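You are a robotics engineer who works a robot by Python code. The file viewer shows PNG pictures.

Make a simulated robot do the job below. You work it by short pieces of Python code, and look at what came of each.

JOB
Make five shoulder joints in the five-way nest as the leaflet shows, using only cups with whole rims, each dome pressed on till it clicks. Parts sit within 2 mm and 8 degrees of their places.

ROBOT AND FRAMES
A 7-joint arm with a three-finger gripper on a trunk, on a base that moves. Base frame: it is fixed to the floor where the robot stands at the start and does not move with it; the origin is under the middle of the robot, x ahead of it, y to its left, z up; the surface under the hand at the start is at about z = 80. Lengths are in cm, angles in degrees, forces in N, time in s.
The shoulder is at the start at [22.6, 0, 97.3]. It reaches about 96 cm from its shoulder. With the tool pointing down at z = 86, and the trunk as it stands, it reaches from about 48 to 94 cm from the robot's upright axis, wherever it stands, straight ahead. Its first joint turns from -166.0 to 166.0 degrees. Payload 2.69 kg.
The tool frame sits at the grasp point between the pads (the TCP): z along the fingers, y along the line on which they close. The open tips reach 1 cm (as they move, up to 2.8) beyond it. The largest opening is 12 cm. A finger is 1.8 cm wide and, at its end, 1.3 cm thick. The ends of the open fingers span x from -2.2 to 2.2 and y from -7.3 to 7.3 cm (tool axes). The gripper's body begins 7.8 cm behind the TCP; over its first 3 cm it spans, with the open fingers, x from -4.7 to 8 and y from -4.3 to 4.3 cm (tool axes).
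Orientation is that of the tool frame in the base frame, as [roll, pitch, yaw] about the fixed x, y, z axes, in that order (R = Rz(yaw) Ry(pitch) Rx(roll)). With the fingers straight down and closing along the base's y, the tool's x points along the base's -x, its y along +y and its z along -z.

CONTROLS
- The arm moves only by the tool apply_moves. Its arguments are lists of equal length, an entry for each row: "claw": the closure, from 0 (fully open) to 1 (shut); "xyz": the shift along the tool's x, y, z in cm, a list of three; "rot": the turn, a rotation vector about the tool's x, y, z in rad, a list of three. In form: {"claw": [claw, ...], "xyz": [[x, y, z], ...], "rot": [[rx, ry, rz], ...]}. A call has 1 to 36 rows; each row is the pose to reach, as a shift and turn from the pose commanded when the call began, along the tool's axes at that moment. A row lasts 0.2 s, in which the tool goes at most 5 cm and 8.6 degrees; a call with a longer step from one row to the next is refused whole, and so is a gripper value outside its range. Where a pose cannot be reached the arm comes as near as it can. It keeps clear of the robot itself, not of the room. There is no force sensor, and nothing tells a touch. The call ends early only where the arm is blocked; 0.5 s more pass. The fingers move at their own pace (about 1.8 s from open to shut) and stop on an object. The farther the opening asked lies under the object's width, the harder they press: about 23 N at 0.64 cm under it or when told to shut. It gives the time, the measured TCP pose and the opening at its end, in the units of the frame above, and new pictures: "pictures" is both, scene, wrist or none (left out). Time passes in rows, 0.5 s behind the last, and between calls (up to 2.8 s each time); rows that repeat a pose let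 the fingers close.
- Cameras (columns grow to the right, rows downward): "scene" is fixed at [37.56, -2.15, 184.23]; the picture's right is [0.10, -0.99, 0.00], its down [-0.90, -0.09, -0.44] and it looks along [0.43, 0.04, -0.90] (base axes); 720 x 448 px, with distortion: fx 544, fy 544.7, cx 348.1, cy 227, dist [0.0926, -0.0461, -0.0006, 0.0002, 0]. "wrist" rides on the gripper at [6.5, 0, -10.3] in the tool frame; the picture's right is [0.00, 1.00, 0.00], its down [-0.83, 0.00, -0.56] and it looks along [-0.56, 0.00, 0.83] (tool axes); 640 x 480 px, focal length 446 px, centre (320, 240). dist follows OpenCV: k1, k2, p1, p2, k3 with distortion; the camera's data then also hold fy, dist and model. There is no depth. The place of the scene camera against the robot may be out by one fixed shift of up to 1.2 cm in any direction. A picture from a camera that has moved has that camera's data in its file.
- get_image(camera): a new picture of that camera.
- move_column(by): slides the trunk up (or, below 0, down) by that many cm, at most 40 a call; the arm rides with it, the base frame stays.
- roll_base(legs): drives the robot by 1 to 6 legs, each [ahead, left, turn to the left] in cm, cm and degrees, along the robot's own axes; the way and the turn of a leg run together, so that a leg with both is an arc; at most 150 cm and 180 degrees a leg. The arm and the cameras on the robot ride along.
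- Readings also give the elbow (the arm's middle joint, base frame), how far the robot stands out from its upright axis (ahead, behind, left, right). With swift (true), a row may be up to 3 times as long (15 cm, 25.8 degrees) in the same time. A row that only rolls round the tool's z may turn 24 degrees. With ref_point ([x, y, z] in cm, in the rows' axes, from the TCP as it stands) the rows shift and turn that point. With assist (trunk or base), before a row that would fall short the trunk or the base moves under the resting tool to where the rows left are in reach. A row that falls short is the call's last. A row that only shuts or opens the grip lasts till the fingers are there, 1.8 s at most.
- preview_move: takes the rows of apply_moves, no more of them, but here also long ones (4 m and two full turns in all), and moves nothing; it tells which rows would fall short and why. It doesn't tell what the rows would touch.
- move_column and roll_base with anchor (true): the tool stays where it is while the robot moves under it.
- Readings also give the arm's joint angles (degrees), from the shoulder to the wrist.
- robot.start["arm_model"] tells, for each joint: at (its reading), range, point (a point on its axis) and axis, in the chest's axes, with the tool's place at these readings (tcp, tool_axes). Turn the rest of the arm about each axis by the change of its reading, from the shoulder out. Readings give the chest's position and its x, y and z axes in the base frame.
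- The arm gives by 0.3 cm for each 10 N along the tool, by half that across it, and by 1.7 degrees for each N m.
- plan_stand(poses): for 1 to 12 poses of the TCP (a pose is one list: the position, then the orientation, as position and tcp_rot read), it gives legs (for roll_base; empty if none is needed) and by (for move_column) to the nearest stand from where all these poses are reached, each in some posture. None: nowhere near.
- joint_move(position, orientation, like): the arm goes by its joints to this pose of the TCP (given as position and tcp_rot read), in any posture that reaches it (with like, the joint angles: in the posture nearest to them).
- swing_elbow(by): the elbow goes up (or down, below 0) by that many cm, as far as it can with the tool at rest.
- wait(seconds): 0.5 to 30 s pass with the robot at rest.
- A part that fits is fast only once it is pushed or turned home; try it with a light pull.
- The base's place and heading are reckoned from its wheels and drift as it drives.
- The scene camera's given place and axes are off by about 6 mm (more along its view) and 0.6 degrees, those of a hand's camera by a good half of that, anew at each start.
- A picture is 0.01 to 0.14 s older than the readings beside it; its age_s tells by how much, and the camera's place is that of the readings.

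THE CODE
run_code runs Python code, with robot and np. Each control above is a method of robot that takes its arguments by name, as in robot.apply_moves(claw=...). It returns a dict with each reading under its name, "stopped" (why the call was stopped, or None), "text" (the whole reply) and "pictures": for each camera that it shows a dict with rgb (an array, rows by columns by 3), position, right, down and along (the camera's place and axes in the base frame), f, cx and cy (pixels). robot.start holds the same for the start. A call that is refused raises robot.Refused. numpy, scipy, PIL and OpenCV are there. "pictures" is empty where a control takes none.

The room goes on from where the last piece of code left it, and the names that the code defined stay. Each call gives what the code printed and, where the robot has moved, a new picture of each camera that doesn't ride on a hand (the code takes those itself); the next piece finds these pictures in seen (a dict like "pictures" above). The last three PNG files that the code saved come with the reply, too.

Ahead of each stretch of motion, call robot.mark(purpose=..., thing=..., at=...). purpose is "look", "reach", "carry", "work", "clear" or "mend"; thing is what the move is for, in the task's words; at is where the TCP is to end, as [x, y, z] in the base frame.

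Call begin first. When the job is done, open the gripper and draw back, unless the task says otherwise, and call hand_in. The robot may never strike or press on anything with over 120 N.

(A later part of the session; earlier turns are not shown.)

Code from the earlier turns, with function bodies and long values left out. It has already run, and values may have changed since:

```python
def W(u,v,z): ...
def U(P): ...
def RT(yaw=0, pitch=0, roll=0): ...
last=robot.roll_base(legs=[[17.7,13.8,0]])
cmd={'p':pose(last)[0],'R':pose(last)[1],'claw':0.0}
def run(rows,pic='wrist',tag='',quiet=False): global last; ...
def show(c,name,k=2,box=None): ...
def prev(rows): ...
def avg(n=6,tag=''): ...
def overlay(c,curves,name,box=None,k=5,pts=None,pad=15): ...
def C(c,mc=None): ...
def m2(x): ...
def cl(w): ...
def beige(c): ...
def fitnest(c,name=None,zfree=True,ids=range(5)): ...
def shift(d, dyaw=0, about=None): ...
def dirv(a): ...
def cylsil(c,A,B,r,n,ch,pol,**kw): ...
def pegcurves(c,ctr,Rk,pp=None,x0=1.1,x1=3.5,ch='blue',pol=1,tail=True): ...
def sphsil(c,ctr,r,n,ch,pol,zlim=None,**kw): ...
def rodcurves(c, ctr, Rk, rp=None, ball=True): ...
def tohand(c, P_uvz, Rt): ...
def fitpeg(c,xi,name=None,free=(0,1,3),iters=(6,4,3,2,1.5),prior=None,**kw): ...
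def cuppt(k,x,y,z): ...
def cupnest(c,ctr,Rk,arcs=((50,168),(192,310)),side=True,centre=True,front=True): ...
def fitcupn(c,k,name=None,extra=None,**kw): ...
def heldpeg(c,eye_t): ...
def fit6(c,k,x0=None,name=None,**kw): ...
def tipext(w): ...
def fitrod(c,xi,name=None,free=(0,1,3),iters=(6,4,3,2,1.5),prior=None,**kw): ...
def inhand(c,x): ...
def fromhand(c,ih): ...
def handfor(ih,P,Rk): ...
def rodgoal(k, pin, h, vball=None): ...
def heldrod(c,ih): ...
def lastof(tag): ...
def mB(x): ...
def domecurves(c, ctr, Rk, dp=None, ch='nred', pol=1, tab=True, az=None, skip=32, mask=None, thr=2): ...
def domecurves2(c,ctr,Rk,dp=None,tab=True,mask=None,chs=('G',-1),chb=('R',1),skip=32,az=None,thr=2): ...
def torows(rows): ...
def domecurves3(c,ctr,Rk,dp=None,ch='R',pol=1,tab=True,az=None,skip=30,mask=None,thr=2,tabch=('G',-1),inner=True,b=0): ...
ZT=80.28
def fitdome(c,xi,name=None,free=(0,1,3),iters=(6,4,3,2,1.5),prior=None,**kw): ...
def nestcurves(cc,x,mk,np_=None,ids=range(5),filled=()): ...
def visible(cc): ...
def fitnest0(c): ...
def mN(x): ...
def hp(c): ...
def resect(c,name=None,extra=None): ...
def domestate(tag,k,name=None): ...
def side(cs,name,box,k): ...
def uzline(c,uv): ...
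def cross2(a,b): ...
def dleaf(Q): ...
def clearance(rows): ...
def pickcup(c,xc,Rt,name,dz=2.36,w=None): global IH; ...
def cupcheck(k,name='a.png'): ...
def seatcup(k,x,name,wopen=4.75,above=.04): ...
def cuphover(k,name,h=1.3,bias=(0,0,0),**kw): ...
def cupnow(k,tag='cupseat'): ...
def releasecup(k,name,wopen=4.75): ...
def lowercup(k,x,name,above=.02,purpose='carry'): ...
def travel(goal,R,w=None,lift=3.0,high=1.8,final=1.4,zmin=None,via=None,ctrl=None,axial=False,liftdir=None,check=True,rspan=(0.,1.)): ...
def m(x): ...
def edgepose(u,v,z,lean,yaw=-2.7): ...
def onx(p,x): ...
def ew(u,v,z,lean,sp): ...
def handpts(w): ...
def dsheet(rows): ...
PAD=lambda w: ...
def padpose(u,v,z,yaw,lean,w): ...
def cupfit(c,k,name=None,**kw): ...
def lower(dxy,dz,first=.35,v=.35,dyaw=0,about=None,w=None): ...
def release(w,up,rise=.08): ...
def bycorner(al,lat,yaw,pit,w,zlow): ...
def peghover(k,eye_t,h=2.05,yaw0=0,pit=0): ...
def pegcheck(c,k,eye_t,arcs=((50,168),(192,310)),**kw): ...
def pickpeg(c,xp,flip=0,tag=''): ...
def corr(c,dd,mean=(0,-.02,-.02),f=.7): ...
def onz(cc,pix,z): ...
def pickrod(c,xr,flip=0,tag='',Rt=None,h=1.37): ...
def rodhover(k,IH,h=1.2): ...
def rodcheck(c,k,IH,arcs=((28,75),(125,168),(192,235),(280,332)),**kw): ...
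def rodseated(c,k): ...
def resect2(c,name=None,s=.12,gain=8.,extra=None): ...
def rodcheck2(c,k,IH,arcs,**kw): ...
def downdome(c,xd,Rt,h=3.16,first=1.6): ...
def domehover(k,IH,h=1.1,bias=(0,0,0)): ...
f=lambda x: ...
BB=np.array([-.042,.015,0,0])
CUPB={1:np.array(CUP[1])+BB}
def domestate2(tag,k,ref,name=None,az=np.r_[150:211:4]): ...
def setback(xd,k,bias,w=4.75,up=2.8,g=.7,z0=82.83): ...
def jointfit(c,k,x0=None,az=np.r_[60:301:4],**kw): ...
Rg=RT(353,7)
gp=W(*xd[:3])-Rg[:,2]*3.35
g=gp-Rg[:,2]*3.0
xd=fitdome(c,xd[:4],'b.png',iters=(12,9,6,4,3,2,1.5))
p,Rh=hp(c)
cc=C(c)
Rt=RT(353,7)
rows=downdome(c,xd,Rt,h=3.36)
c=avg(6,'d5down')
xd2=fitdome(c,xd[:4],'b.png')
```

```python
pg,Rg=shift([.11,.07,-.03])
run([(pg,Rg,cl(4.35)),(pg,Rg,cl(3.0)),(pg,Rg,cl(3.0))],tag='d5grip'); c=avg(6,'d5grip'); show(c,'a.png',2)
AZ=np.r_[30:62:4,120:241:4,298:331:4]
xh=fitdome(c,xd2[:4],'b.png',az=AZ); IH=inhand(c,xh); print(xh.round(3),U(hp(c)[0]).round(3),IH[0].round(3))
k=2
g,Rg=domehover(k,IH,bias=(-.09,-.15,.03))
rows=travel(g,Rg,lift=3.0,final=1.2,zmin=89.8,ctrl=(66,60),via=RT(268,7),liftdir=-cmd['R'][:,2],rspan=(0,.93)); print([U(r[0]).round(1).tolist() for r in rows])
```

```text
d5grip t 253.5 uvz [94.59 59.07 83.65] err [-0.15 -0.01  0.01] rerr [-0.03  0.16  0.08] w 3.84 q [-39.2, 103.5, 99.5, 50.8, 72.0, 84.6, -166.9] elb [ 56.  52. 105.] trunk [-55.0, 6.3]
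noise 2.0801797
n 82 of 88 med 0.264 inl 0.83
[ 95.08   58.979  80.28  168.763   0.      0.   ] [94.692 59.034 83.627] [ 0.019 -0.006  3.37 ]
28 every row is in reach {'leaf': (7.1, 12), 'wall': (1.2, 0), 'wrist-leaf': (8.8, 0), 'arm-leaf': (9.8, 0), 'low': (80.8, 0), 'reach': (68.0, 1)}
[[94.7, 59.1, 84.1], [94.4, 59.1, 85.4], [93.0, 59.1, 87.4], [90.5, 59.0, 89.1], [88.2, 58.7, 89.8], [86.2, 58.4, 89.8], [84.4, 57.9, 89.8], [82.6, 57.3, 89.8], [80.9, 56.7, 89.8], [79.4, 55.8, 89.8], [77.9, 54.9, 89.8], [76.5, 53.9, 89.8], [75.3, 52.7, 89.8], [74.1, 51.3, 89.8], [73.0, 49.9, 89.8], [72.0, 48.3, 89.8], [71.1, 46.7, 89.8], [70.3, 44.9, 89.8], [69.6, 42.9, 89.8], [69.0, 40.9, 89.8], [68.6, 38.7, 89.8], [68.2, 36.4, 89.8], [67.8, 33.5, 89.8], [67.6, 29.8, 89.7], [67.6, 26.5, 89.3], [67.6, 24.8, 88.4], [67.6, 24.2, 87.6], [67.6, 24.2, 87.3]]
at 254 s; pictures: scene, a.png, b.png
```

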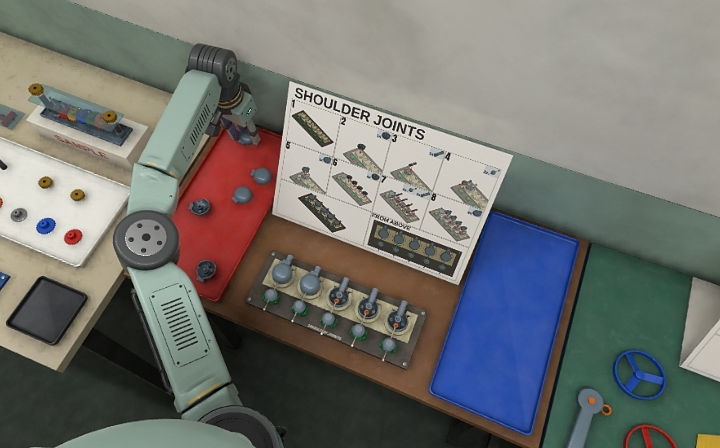

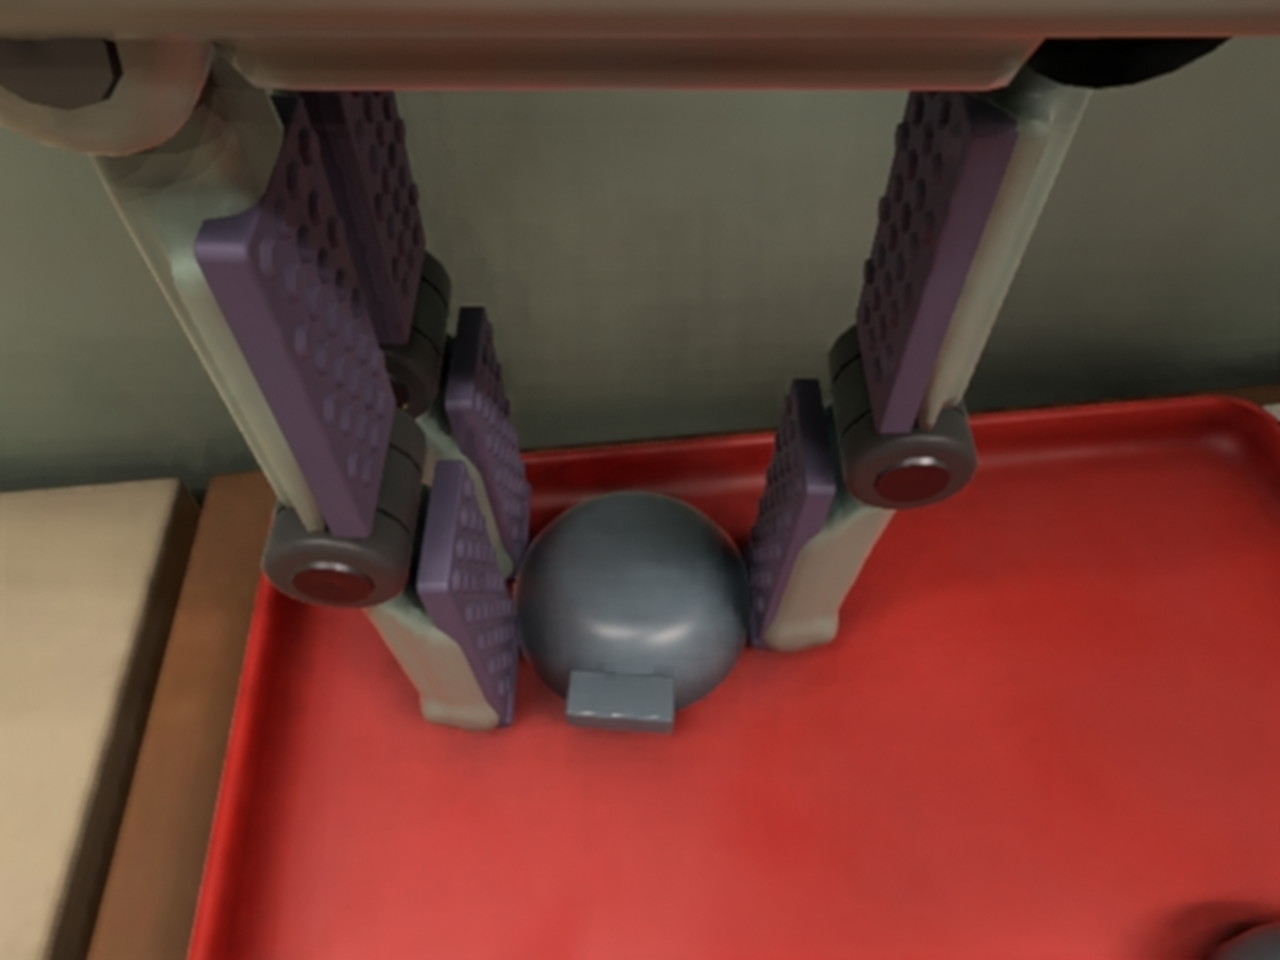

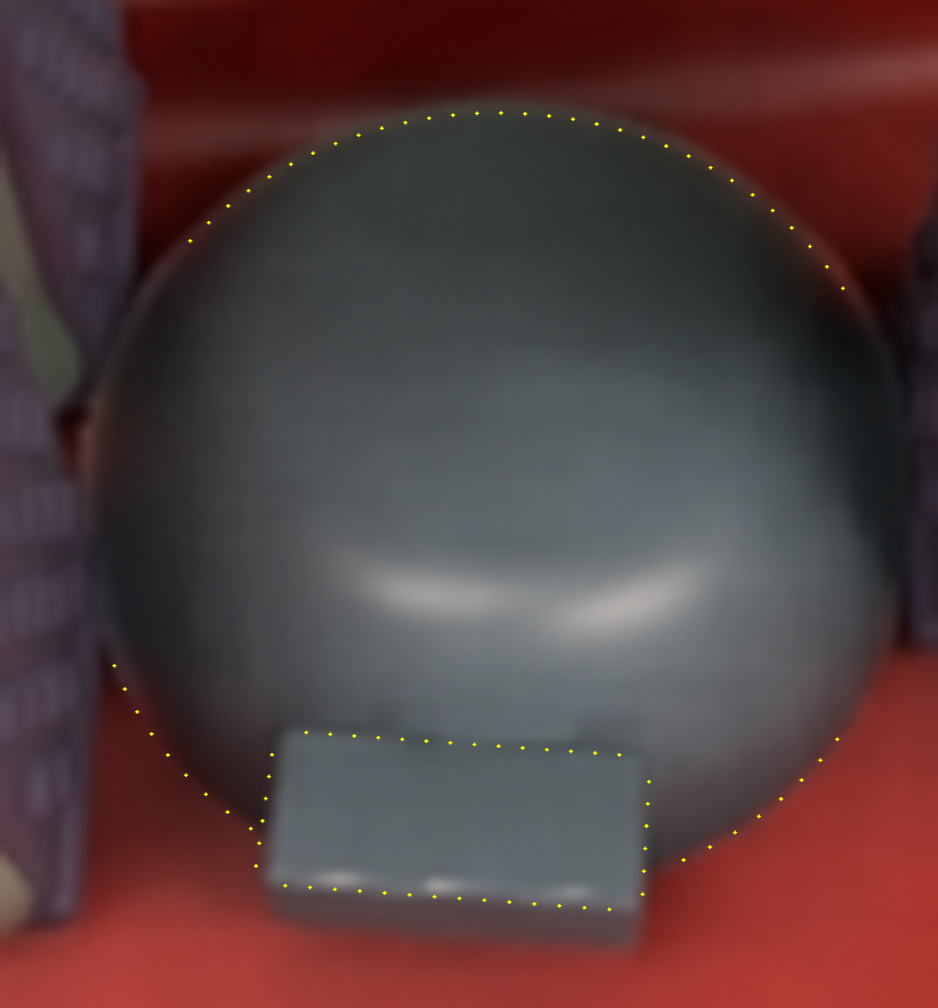

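```python
robot.mark(purpose='carry',thing='dome',at=[float(x) for x in g+[0,0,-1.1]])
cg=c; run(rows[:2],tag='d5lift'); c=avg(6,'d5lift'); xl=fromhand(c,IH); xl2=fitdome(c,xl,'b.png',az=AZ); print((xl2-xl).round(3),last['width']); side([cg,c],'a.png',(230,230,410,400),4)
```

```text
d5lift t 254.3 uvz [94.37 59.11 85.53] err [-0.05  0.02  0.1 ] rerr [-0.03  0.16 -0.16] w 3.84 q [-39.4, 104.9, 98.8, 50.5, 71.3, 86.1, -166.2] elb [ 56.  52. 106.] trunk [-55.0, 6.3]
noise 4.694151
n 70 of 88 med 0.188 inl 0.87
[-0.012 -0.028  0.     0.214  0.     0.   ] 3.84
at 254 s; pictures: scene, b.png, a.png
```

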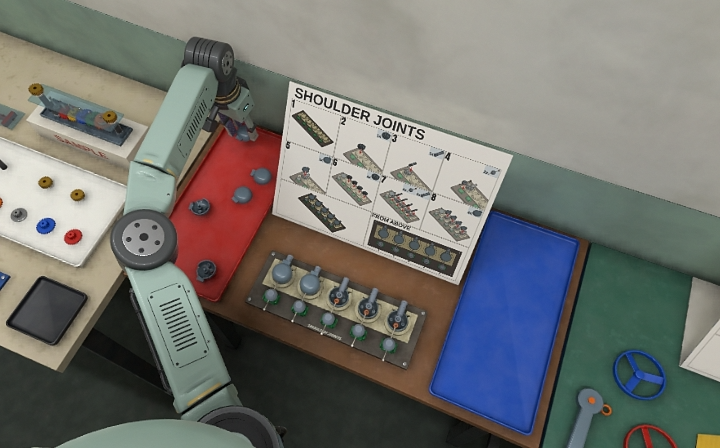

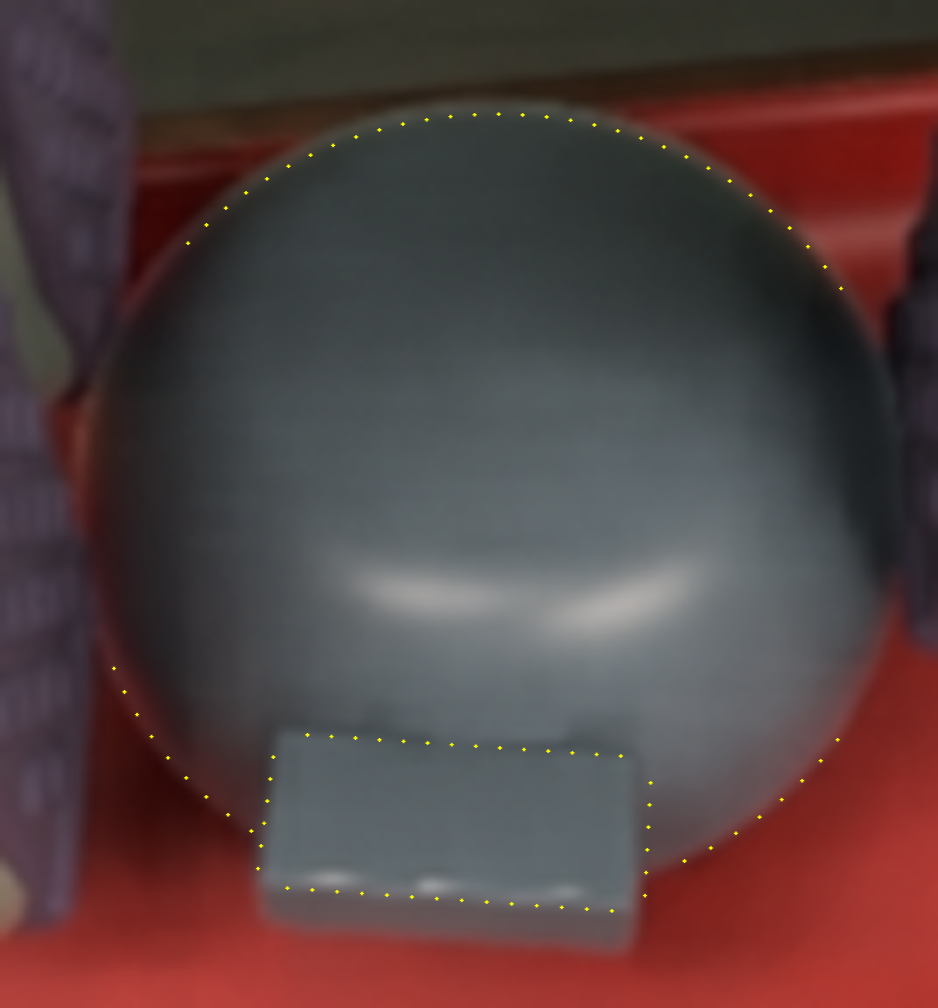

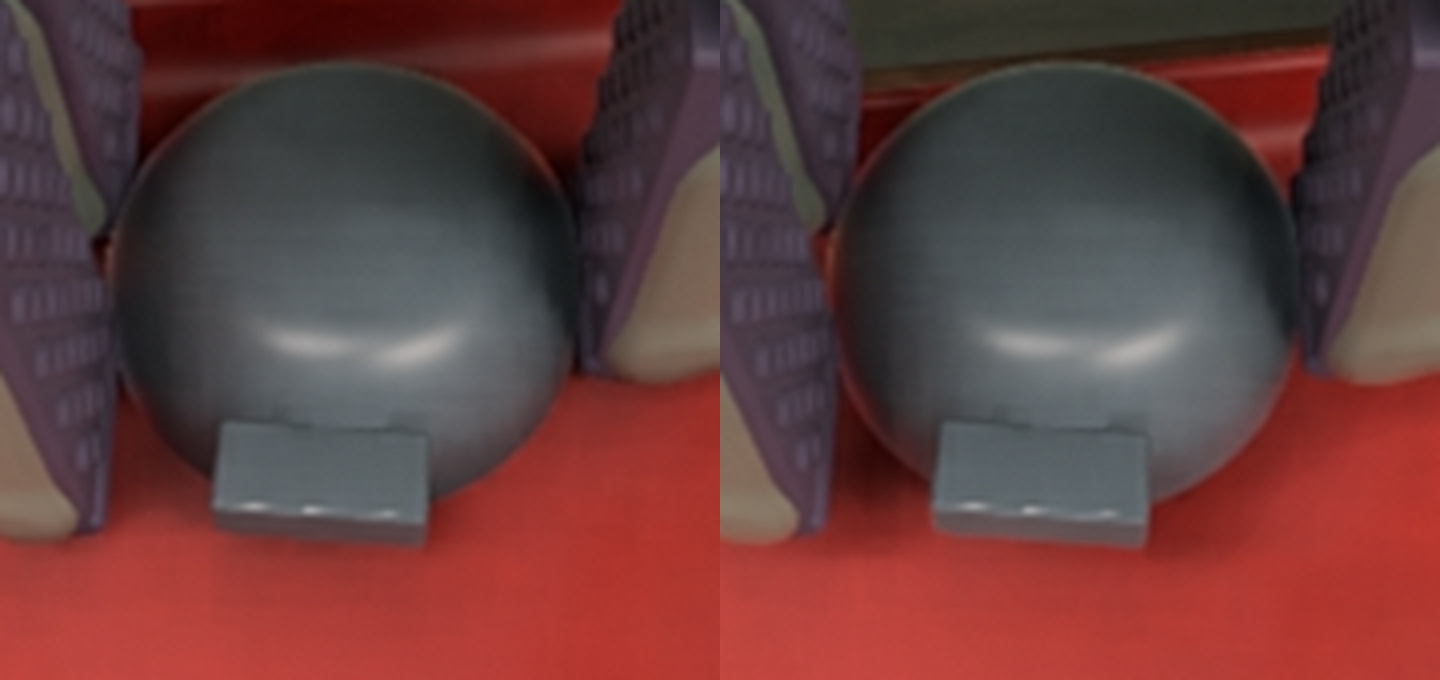

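```python
IH=inhand(c,(xl+xl2)/2); print(IH[0].round(3))
run(rows[2:],tag='d5over'); c=avg(6,'d5over'); show(c,'a.png',2)
resect2(c,'c.png'); xd=fromhand(c,IH); x3=cupfit(c,3,arcs=((30,75),(235,330)),front=False); cv=cupfit.curves
CUPB[2]=np.array([67.09,24.028,82.84,-.5]); print(xd.round(3),'cup-dome',(CUPB[k]-xd[:4]).round(3),'hp-cmd',U(hp(c)[0]-cmd['p']).round(3))
side([lastof('d5lift'),c],'b.png',(230,230,410,450),4)
```

```text
[ 0.023 -0.021  3.37 ]
d5over t 260.0 uvz [67.46 24.   87.2 ] err [-0.15 -0.19 -0.06] rerr [ 0.06 -0.3  -0.09] w 3.84 q [-49.6, 107.4, 75.7, 126.6, 61.4, 93.4, -66.6] elb [ 51.  55. 109.] trunk [-55.0, 6.3]
noise 1.7146972
n 136 of 548 med 0.288 inl 0.8
resect2 [-0.116  0.018 -0.039 -0.166  0.001  0.062] sd [0.004 0.018 0.006 0.093 0.011 0.051]
n 88 of 92 med 0.095 inl 0.99
cup [67.224 17.852 -0.868] vs stored [-0.026  0.012 -0.454]
[67.072 24.075 83.819 -0.343 -0.15  -0.187] cup-dome [ 0.018 -0.047 -0.979 -0.157] hp-cmd [-0.163 -0.1   -0.09 ]
at 260 s; pictures: scene, a.png, c.png, b.png
```

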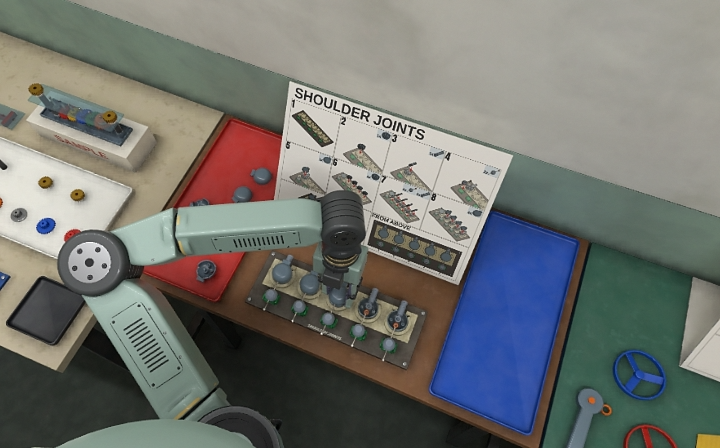

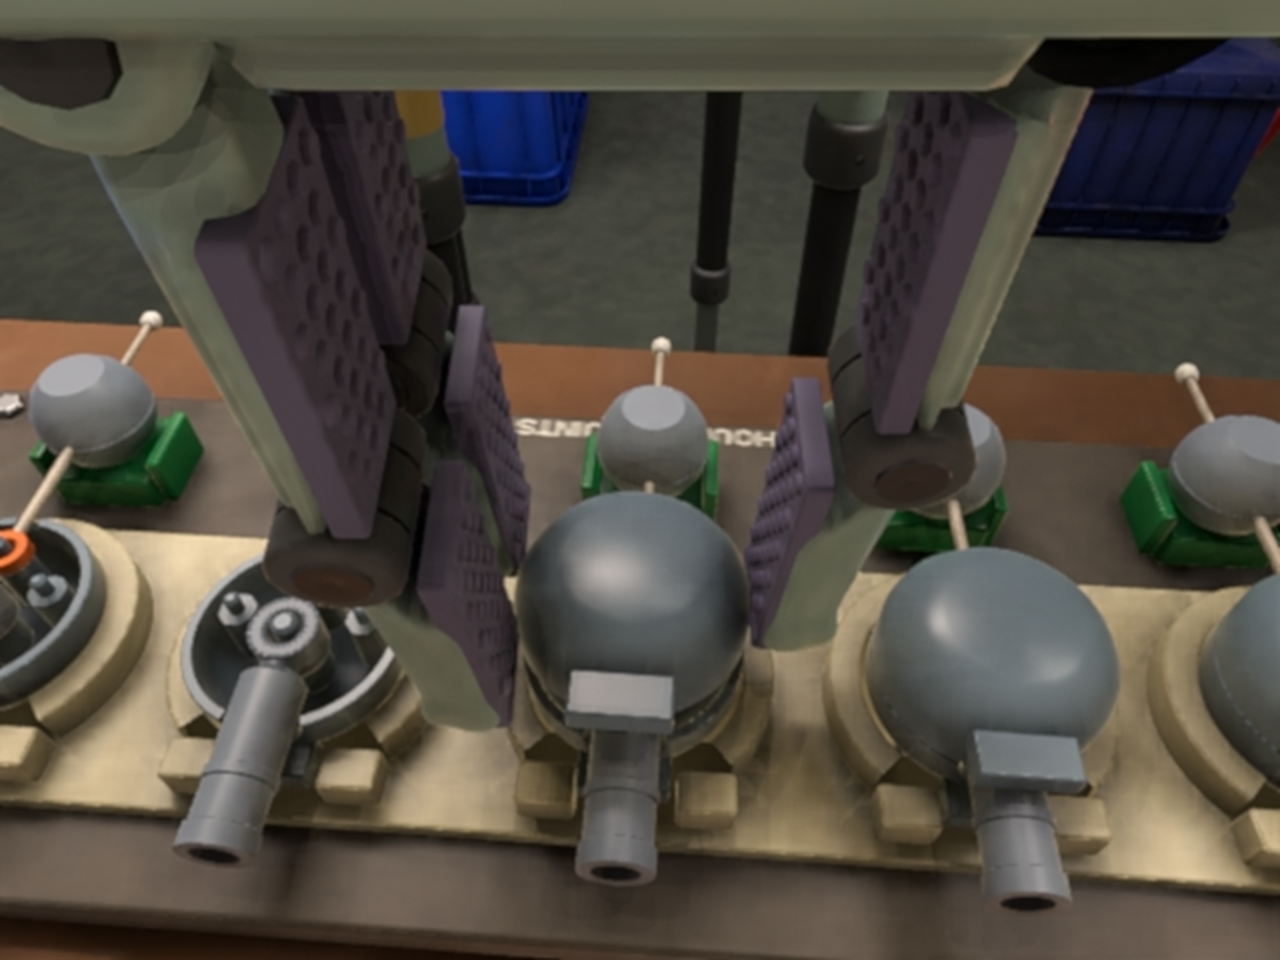

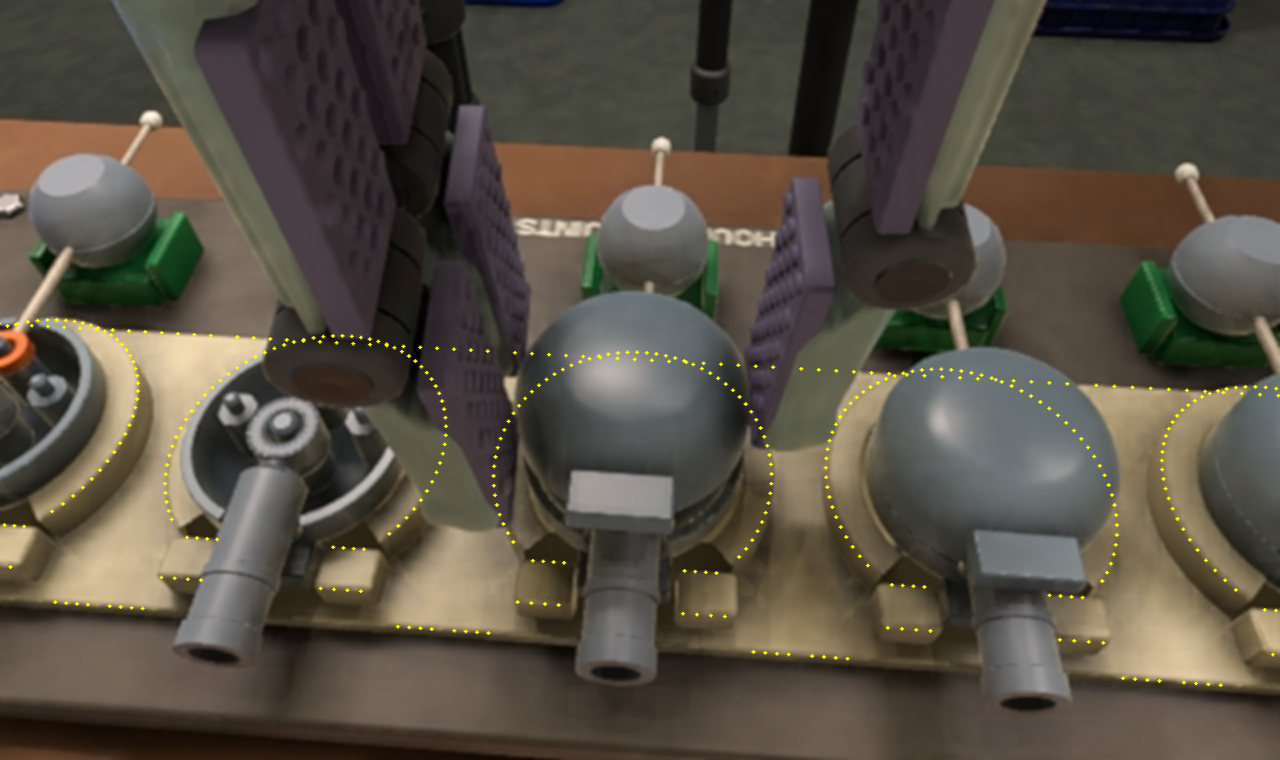

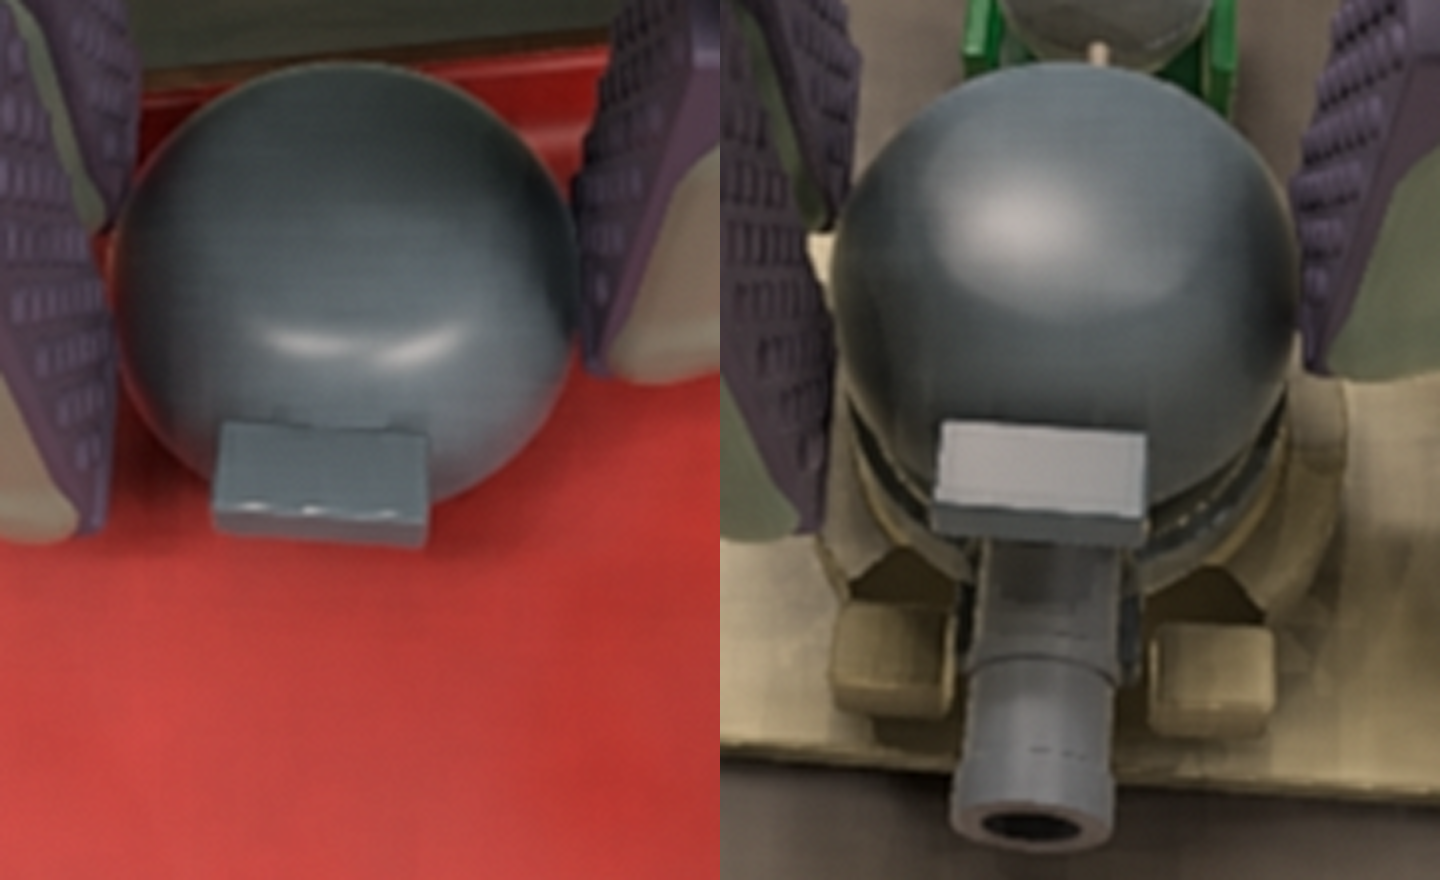

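```python
CUPB[2]=np.array([67.098,24.03,82.84,-.5])
rows=lower([0.0,-.03],-.52,first=.26,v=.3)
run(rows,tag='d5pre'); c=avg(6,'d5pre'); show(c,'a.png',2)
resect2(c); xd=fromhand(c,IH); print(xd.round(3),'cup-dome',(CUPB[k]-xd[:4]).round(3),'hp-cmd',U(hp(c)[0]-cmd['p']).round(3)); x3=cupfit(c,3,arcs=((30,75),(235,330)),front=False)
```

```text
d5pre t 260.9 uvz [67.51 24.06 86.72] err [-0.11 -0.1  -0.02] rerr [-0.26 -0.02  0.05] w 3.84 q [-49.4, 107.1, 76.4, 126.7, 61.9, 93.0, -66.9] elb [ 51.  55. 108.] trunk [-55.0, 6.3]
noise 2.281398
n 137 of 548 med 0.244 inl 0.79
resect2 [-0.078 -0.098 -0.017 -0.022  0.001  0.013] sd [0.003 0.011 0.005 0.056 0.009 0.032]
[67.12  23.99  83.346 -0.194 -0.039 -0.129] cup-dome [-0.022  0.04  -0.506 -0.306] hp-cmd [-0.109 -0.158 -0.044]
n 83 of 92 med 0.155 inl 0.98
cup [67.214 17.835 -0.835] vs stored [-0.036 -0.005 -0.421]
at 261 s; pictures: scene, a.png
```

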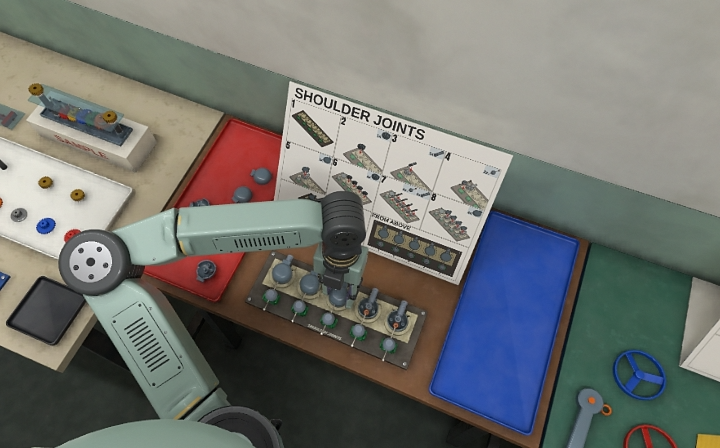

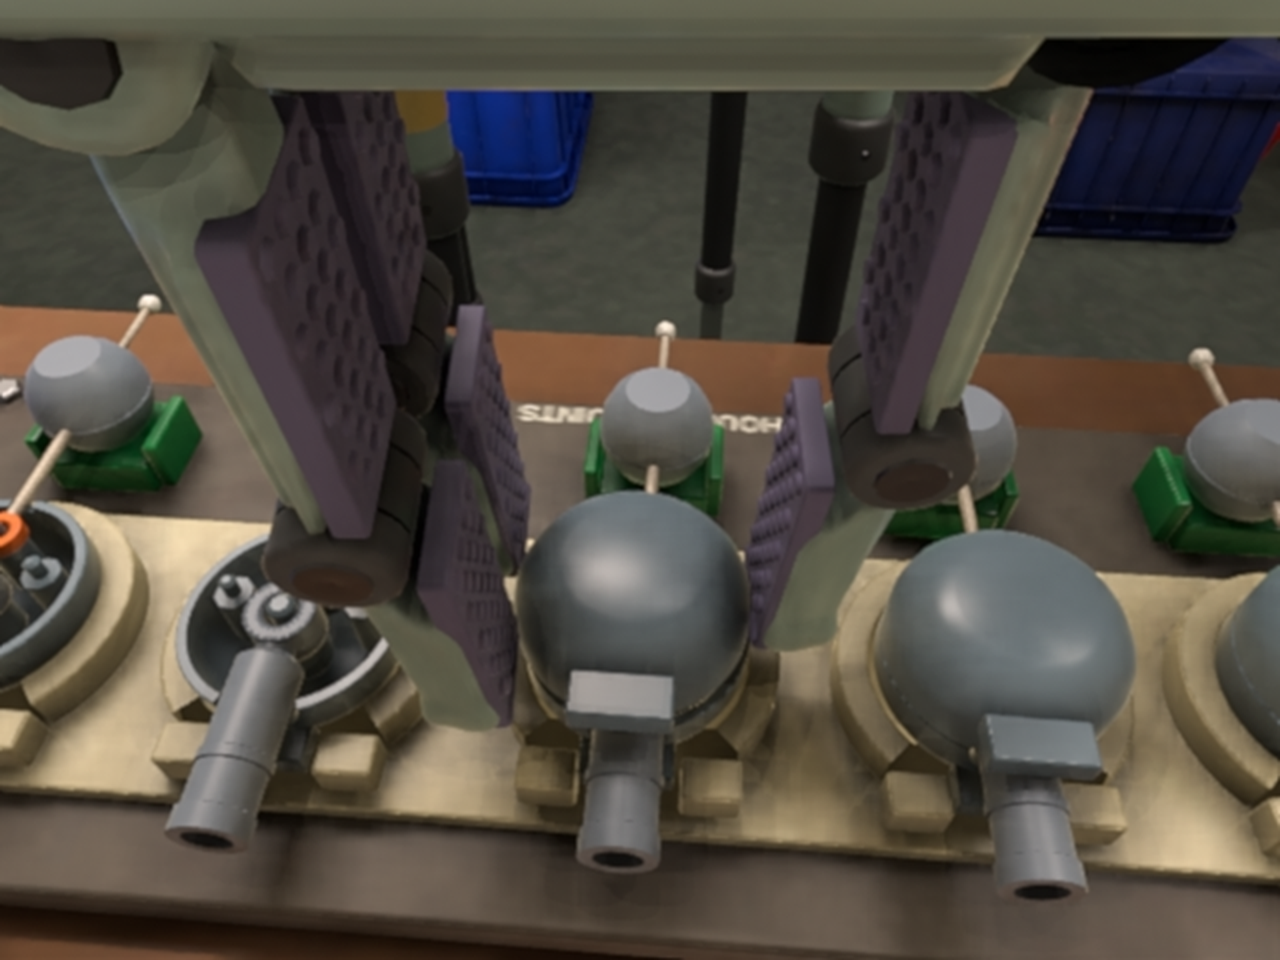

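```python
cpre=c
rows=lower([-.015,.015],-.88,first=.14,v=.2)
robot.mark(purpose='work',thing='dome',at=[float(x) for x in rows[-1][0]])
run(rows,tag='d5press'); c,xd,sl=domestate2('d5press',k,CUPB[k],'b.png'); side([cpre,c],'a.png',(230,230,410,450),4)
```

```text
d5press t 262.0 uvz [67.48 24.18 86.11] err [-0.12  0.    0.25] rerr [-0.17  0.09  0.03] w 3.84 q [-49.4, 106.8, 77.1, 126.9, 62.4, 92.6, -66.9] elb [ 51.  55. 108.] trunk [-55.0, 6.3]
noise 3.2025309
n 138 of 548 med 0.254 inl 0.86
resect2 [-0.024 -0.053  0.206 -0.018  0.002  0.002] sd [0.003 0.011 0.005 0.055 0.01  0.033]
hand-dome [67.116 24.05  82.875 -0.139 -0.012 -0.111] cup-dome [-0.018 -0.02  -0.035 -0.361] slip up [0.119] hp-cmd [-0.096 -0.114  0.365] w 3.84
at 262 s; pictures: scene, b.png, a.png
```

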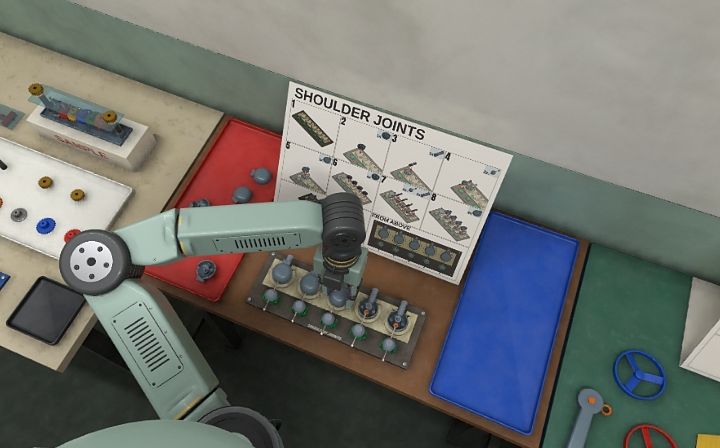

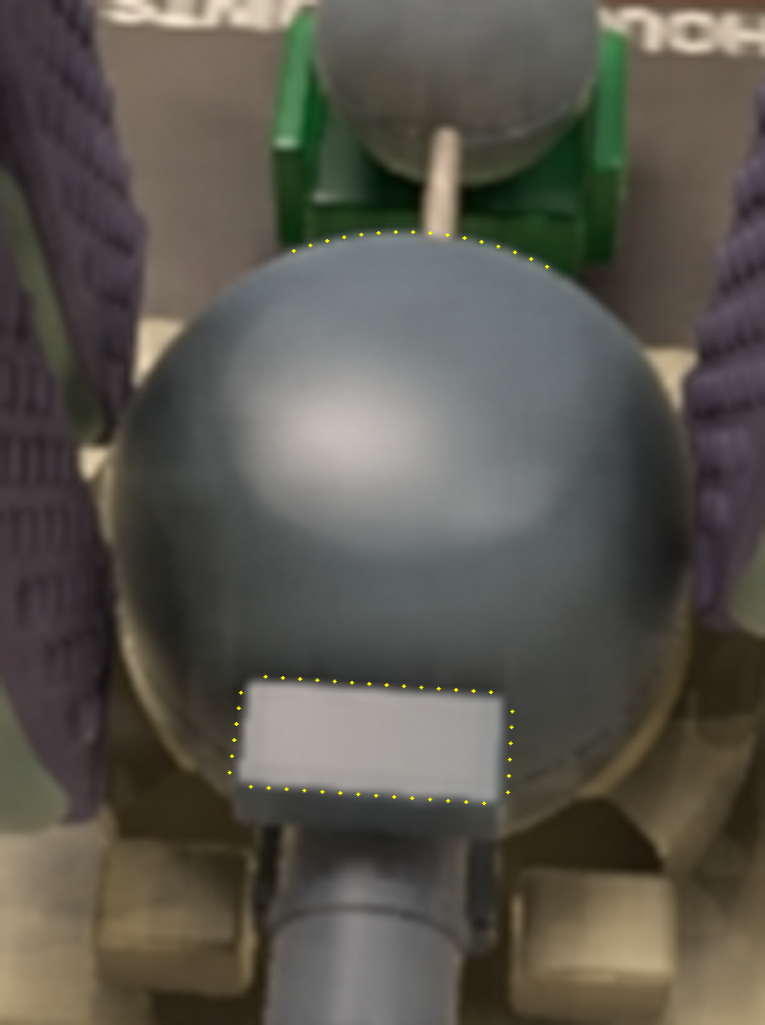

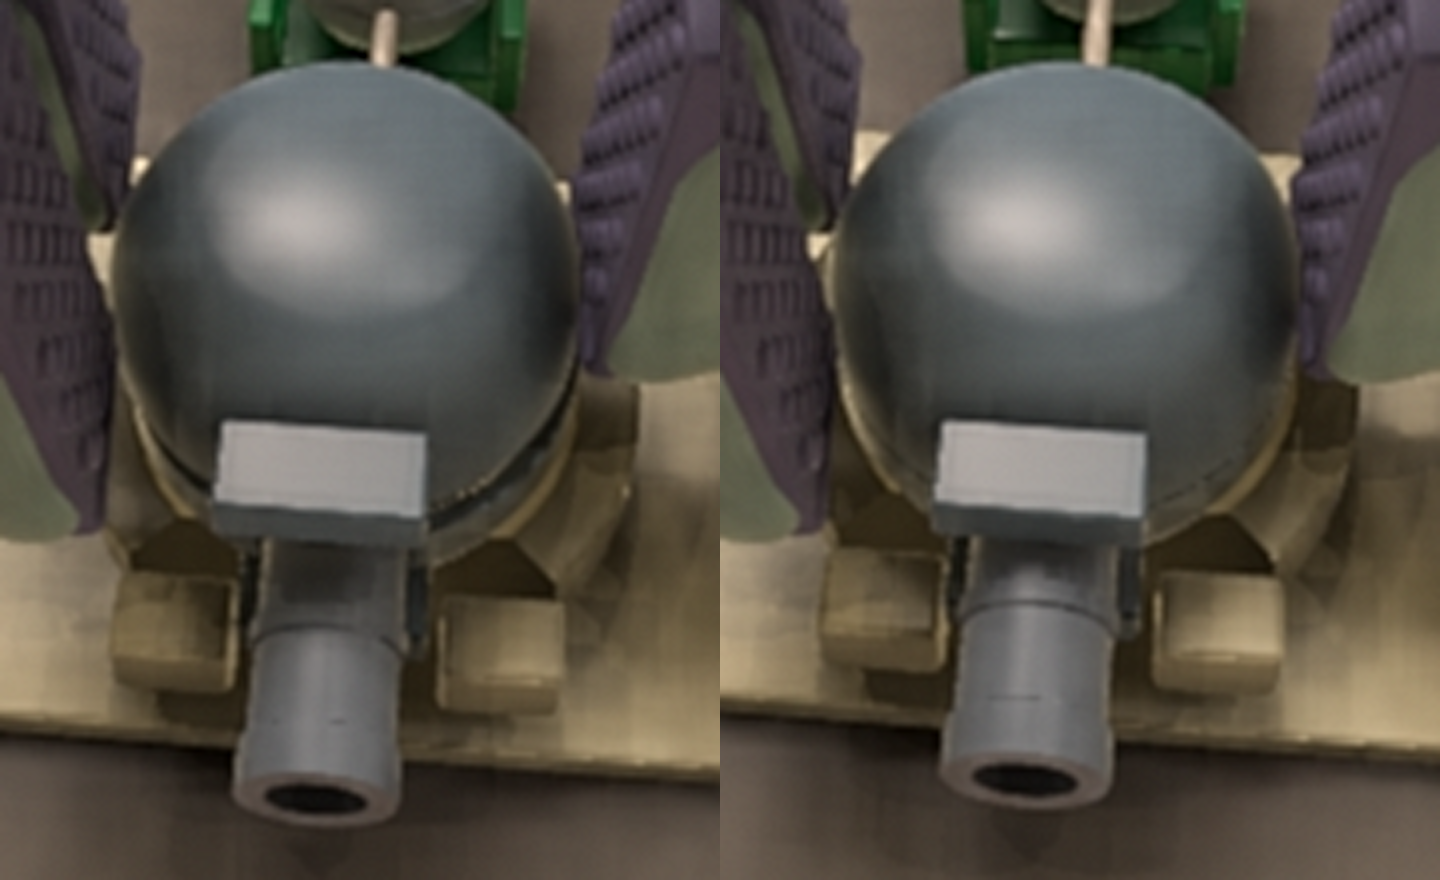

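```python
cprs=c; zseat=xd[2]
def presspull(c,more=.22,up=.36):
    p0=cmd['p'].copy(); R0=cmd['R'].copy(); cw=cmd['claw']; e0=(hp(c)[0]-p0)[2]
    return [(p0+[0,0,z],R0,cw) for z in (-more/2,-more,-more,.05,e0+.05,e0+up)]
rows=presspull(c,up=.32)
robot.mark(purpose='work',thing='dome',at=[float(x) for x in rows[-1][0]])
run(rows,tag='d5pull'); c,xd,sl=domestate2('d5pull',k,CUPB[k]); side([cprs,c],'a.png',(230,230,410,450),4)
```

```text
d5pull t 263.5 uvz [67.59 24.07 86.63] err [-0.01 -0.1   0.09] rerr [-0.26 -0.02  0.05] w 3.84 q [-49.5, 107.0, 76.6, 126.8, 62.0, 92.8, -66.7] elb [ 51.  55. 109.] trunk [-55.0, 6.3]
noise 5.210417
n 142 of 548 med 0.291 inl 0.74
resect2 [-0.083 -0.062  0.018 -0.01   0.002 -0.027] sd [0.004 0.013 0.006 0.063 0.011 0.038]
hand-dome [67.135 24.023 83.21  -0.224 -0.089 -0.079] cup-dome [-0.037  0.007 -0.37  -0.276] slip up [0.132] hp-cmd [-0.082 -0.142  0.015] w 3.84
at 264 s; pictures: scene, a.png
```

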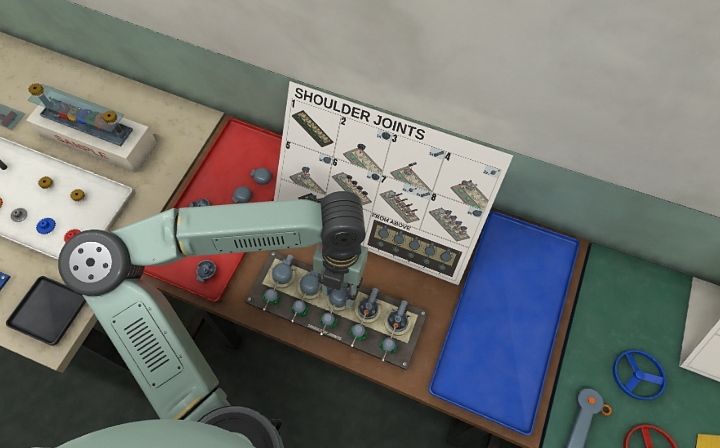

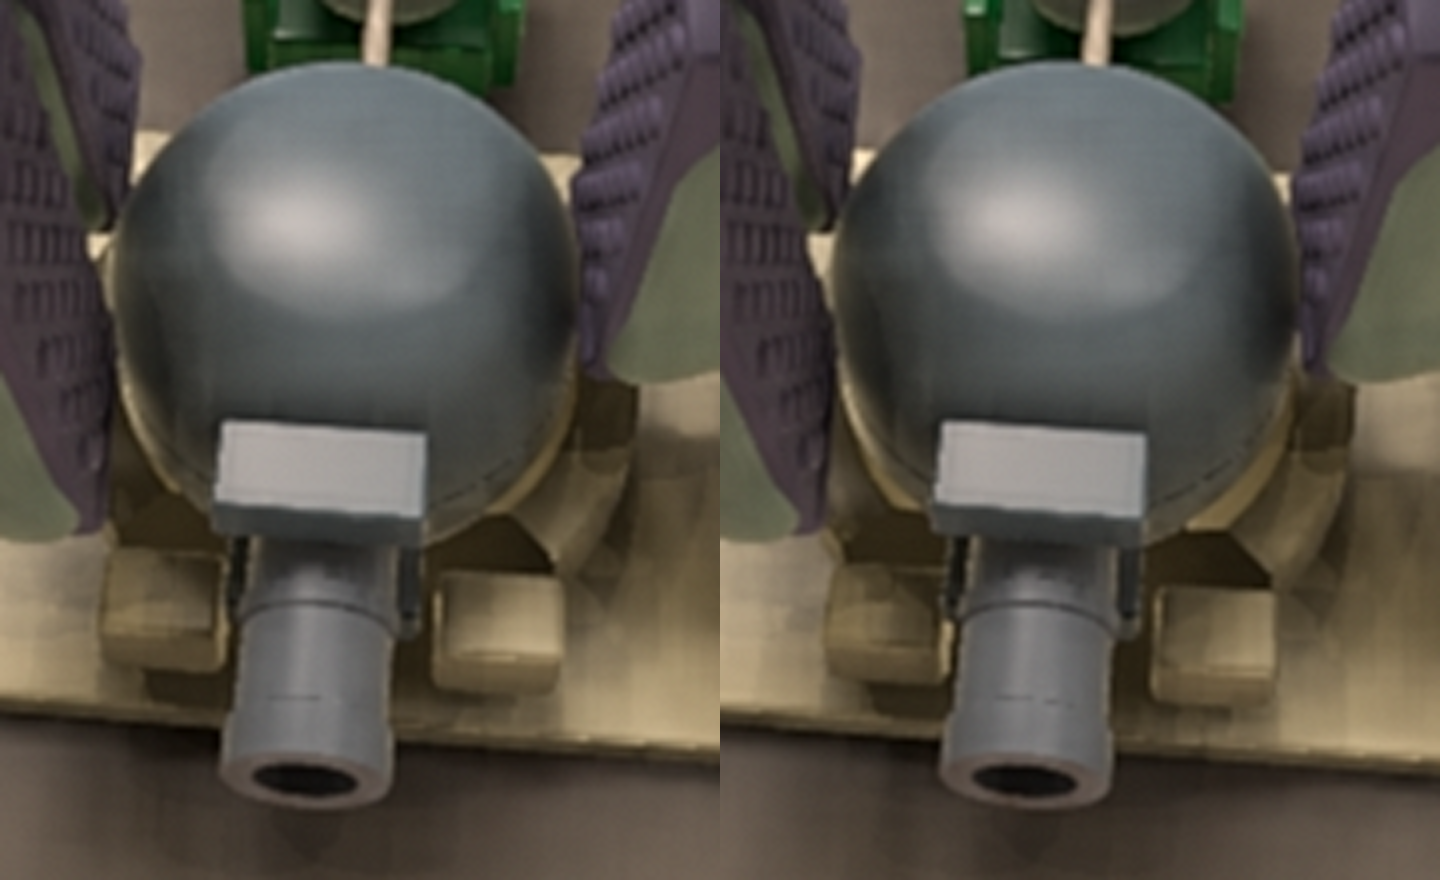

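```python
rows=setback(xd,k,BB,z0=zseat-.02)
robot.mark(purpose='clear',thing='dome',at=[float(x) for x in rows[-1][0]])
run(rows,tag='d5rel'); c=avg(6,'d5rel'); show(c,'a.png',2)
resect2(c); jointfit(c,2,az=np.r_[120:241:4]); overlay(c,jointfit.curves,'b.png',pad=40)
x3=cupfit(c,3,arcs=((30,75),(235,330)),front=False)
q=lastof('d3hov'); xd=fitdome(q,[87.14,51.14,ZT,97.9]); print(xd.round(2)); xd=np.array([87.12,51.12,ZT,97.9])
Rg=RT(xd[3]+180); gp=W(*xd[:3])+[0,0,3.17]; g=gp+[0,0,3.1]
rows=travel(g,Rg,w=4.9,lift=.4,check=False,final=1.2,zmin=89,ctrl=(66,58)); r=rows+[(gp,Rg,cl(4.9))]; print(prev(r),clearance(r),dsheet(r)); print([U(r[0]).round(1).tolist() for r in rows])
```

```text
recentre [-0.027  0.036] -0.3543743587847672
d5rel t 265.7 uvz [67.94 24.16 88.93] err [ 0.03 -0.07 -0.04] rerr [-0.27  0.08  0.05] w 4.7 q [-49.3, 108.6, 73.9, 124.5, 59.2, 94.8, -65.9] elb [ 51.  54. 110.] trunk [-55.0, 6.3]
noise 4.9116774
n 175 of 548 med 0.401 inl 0.77
resect2 [-0.027 -0.241  0.092  0.593  0.001 -0.195] sd [0.008 0.023 0.013 0.126 0.015 0.066]
n 65 of 71 med 0.632 inl 0.54
joint 2 off [-0.101 -0.066 -0.401]
n 66 of 92 med 0.227 inl 0.94
cup [67.213 17.792  0.352] vs stored [-0.037 -0.048  0.766]
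n 99 of 116 med 0.276 inl 0.76
[87.08 51.21 80.28 98.79  0.    0.  ]
18 every row is in reach {'leaf': (1.4, 17), 'wall': (7.9, 16), 'wrist-leaf': (5.5, 17), 'arm-leaf': (6.5, 17), 'low': (83.5, 17), 'reach': (60.6, 16)}
every row is in reach {'leaf': (0.9, 18), 'wall': (7.9, 16), 'wrist-leaf': (3.7, 18), 'arm-leaf': (4.5, 18), 'low': (80.4, 18), 'reach': (60.6, 16)} [10.12, 10.45, 10.72, 10.8, 10.61, 9.74, 8.71, 7.53, 6.19, 4.7, 3.07, 1.28, 0.0, 0.19, 0.0, 0.0, 0.0, 0.0, 0.0]
[[67.9, 24.9, 89.2], [67.8, 27.3, 89.8], [67.9, 31.2, 90.2], [68.1, 35.0, 90.4], [68.5, 38.7, 90.4], [69.2, 41.9, 90.4], [70.2, 44.7, 90.4], [71.4, 47.0, 90.4], [72.8, 48.9, 90.4], [74.5, 50.4, 90.4], [76.5, 51.4, 90.4], [78.7, 52.0, 90.4], [81.1, 52.1, 90.4], [83.6, 51.9, 90.2], [85.6, 51.5, 89.2], [86.8, 51.2, 87.8], [87.1, 51.1, 86.8], [87.1, 51.1, 86.6]]
at 266 s; pictures: scene, a.png, b.png
```

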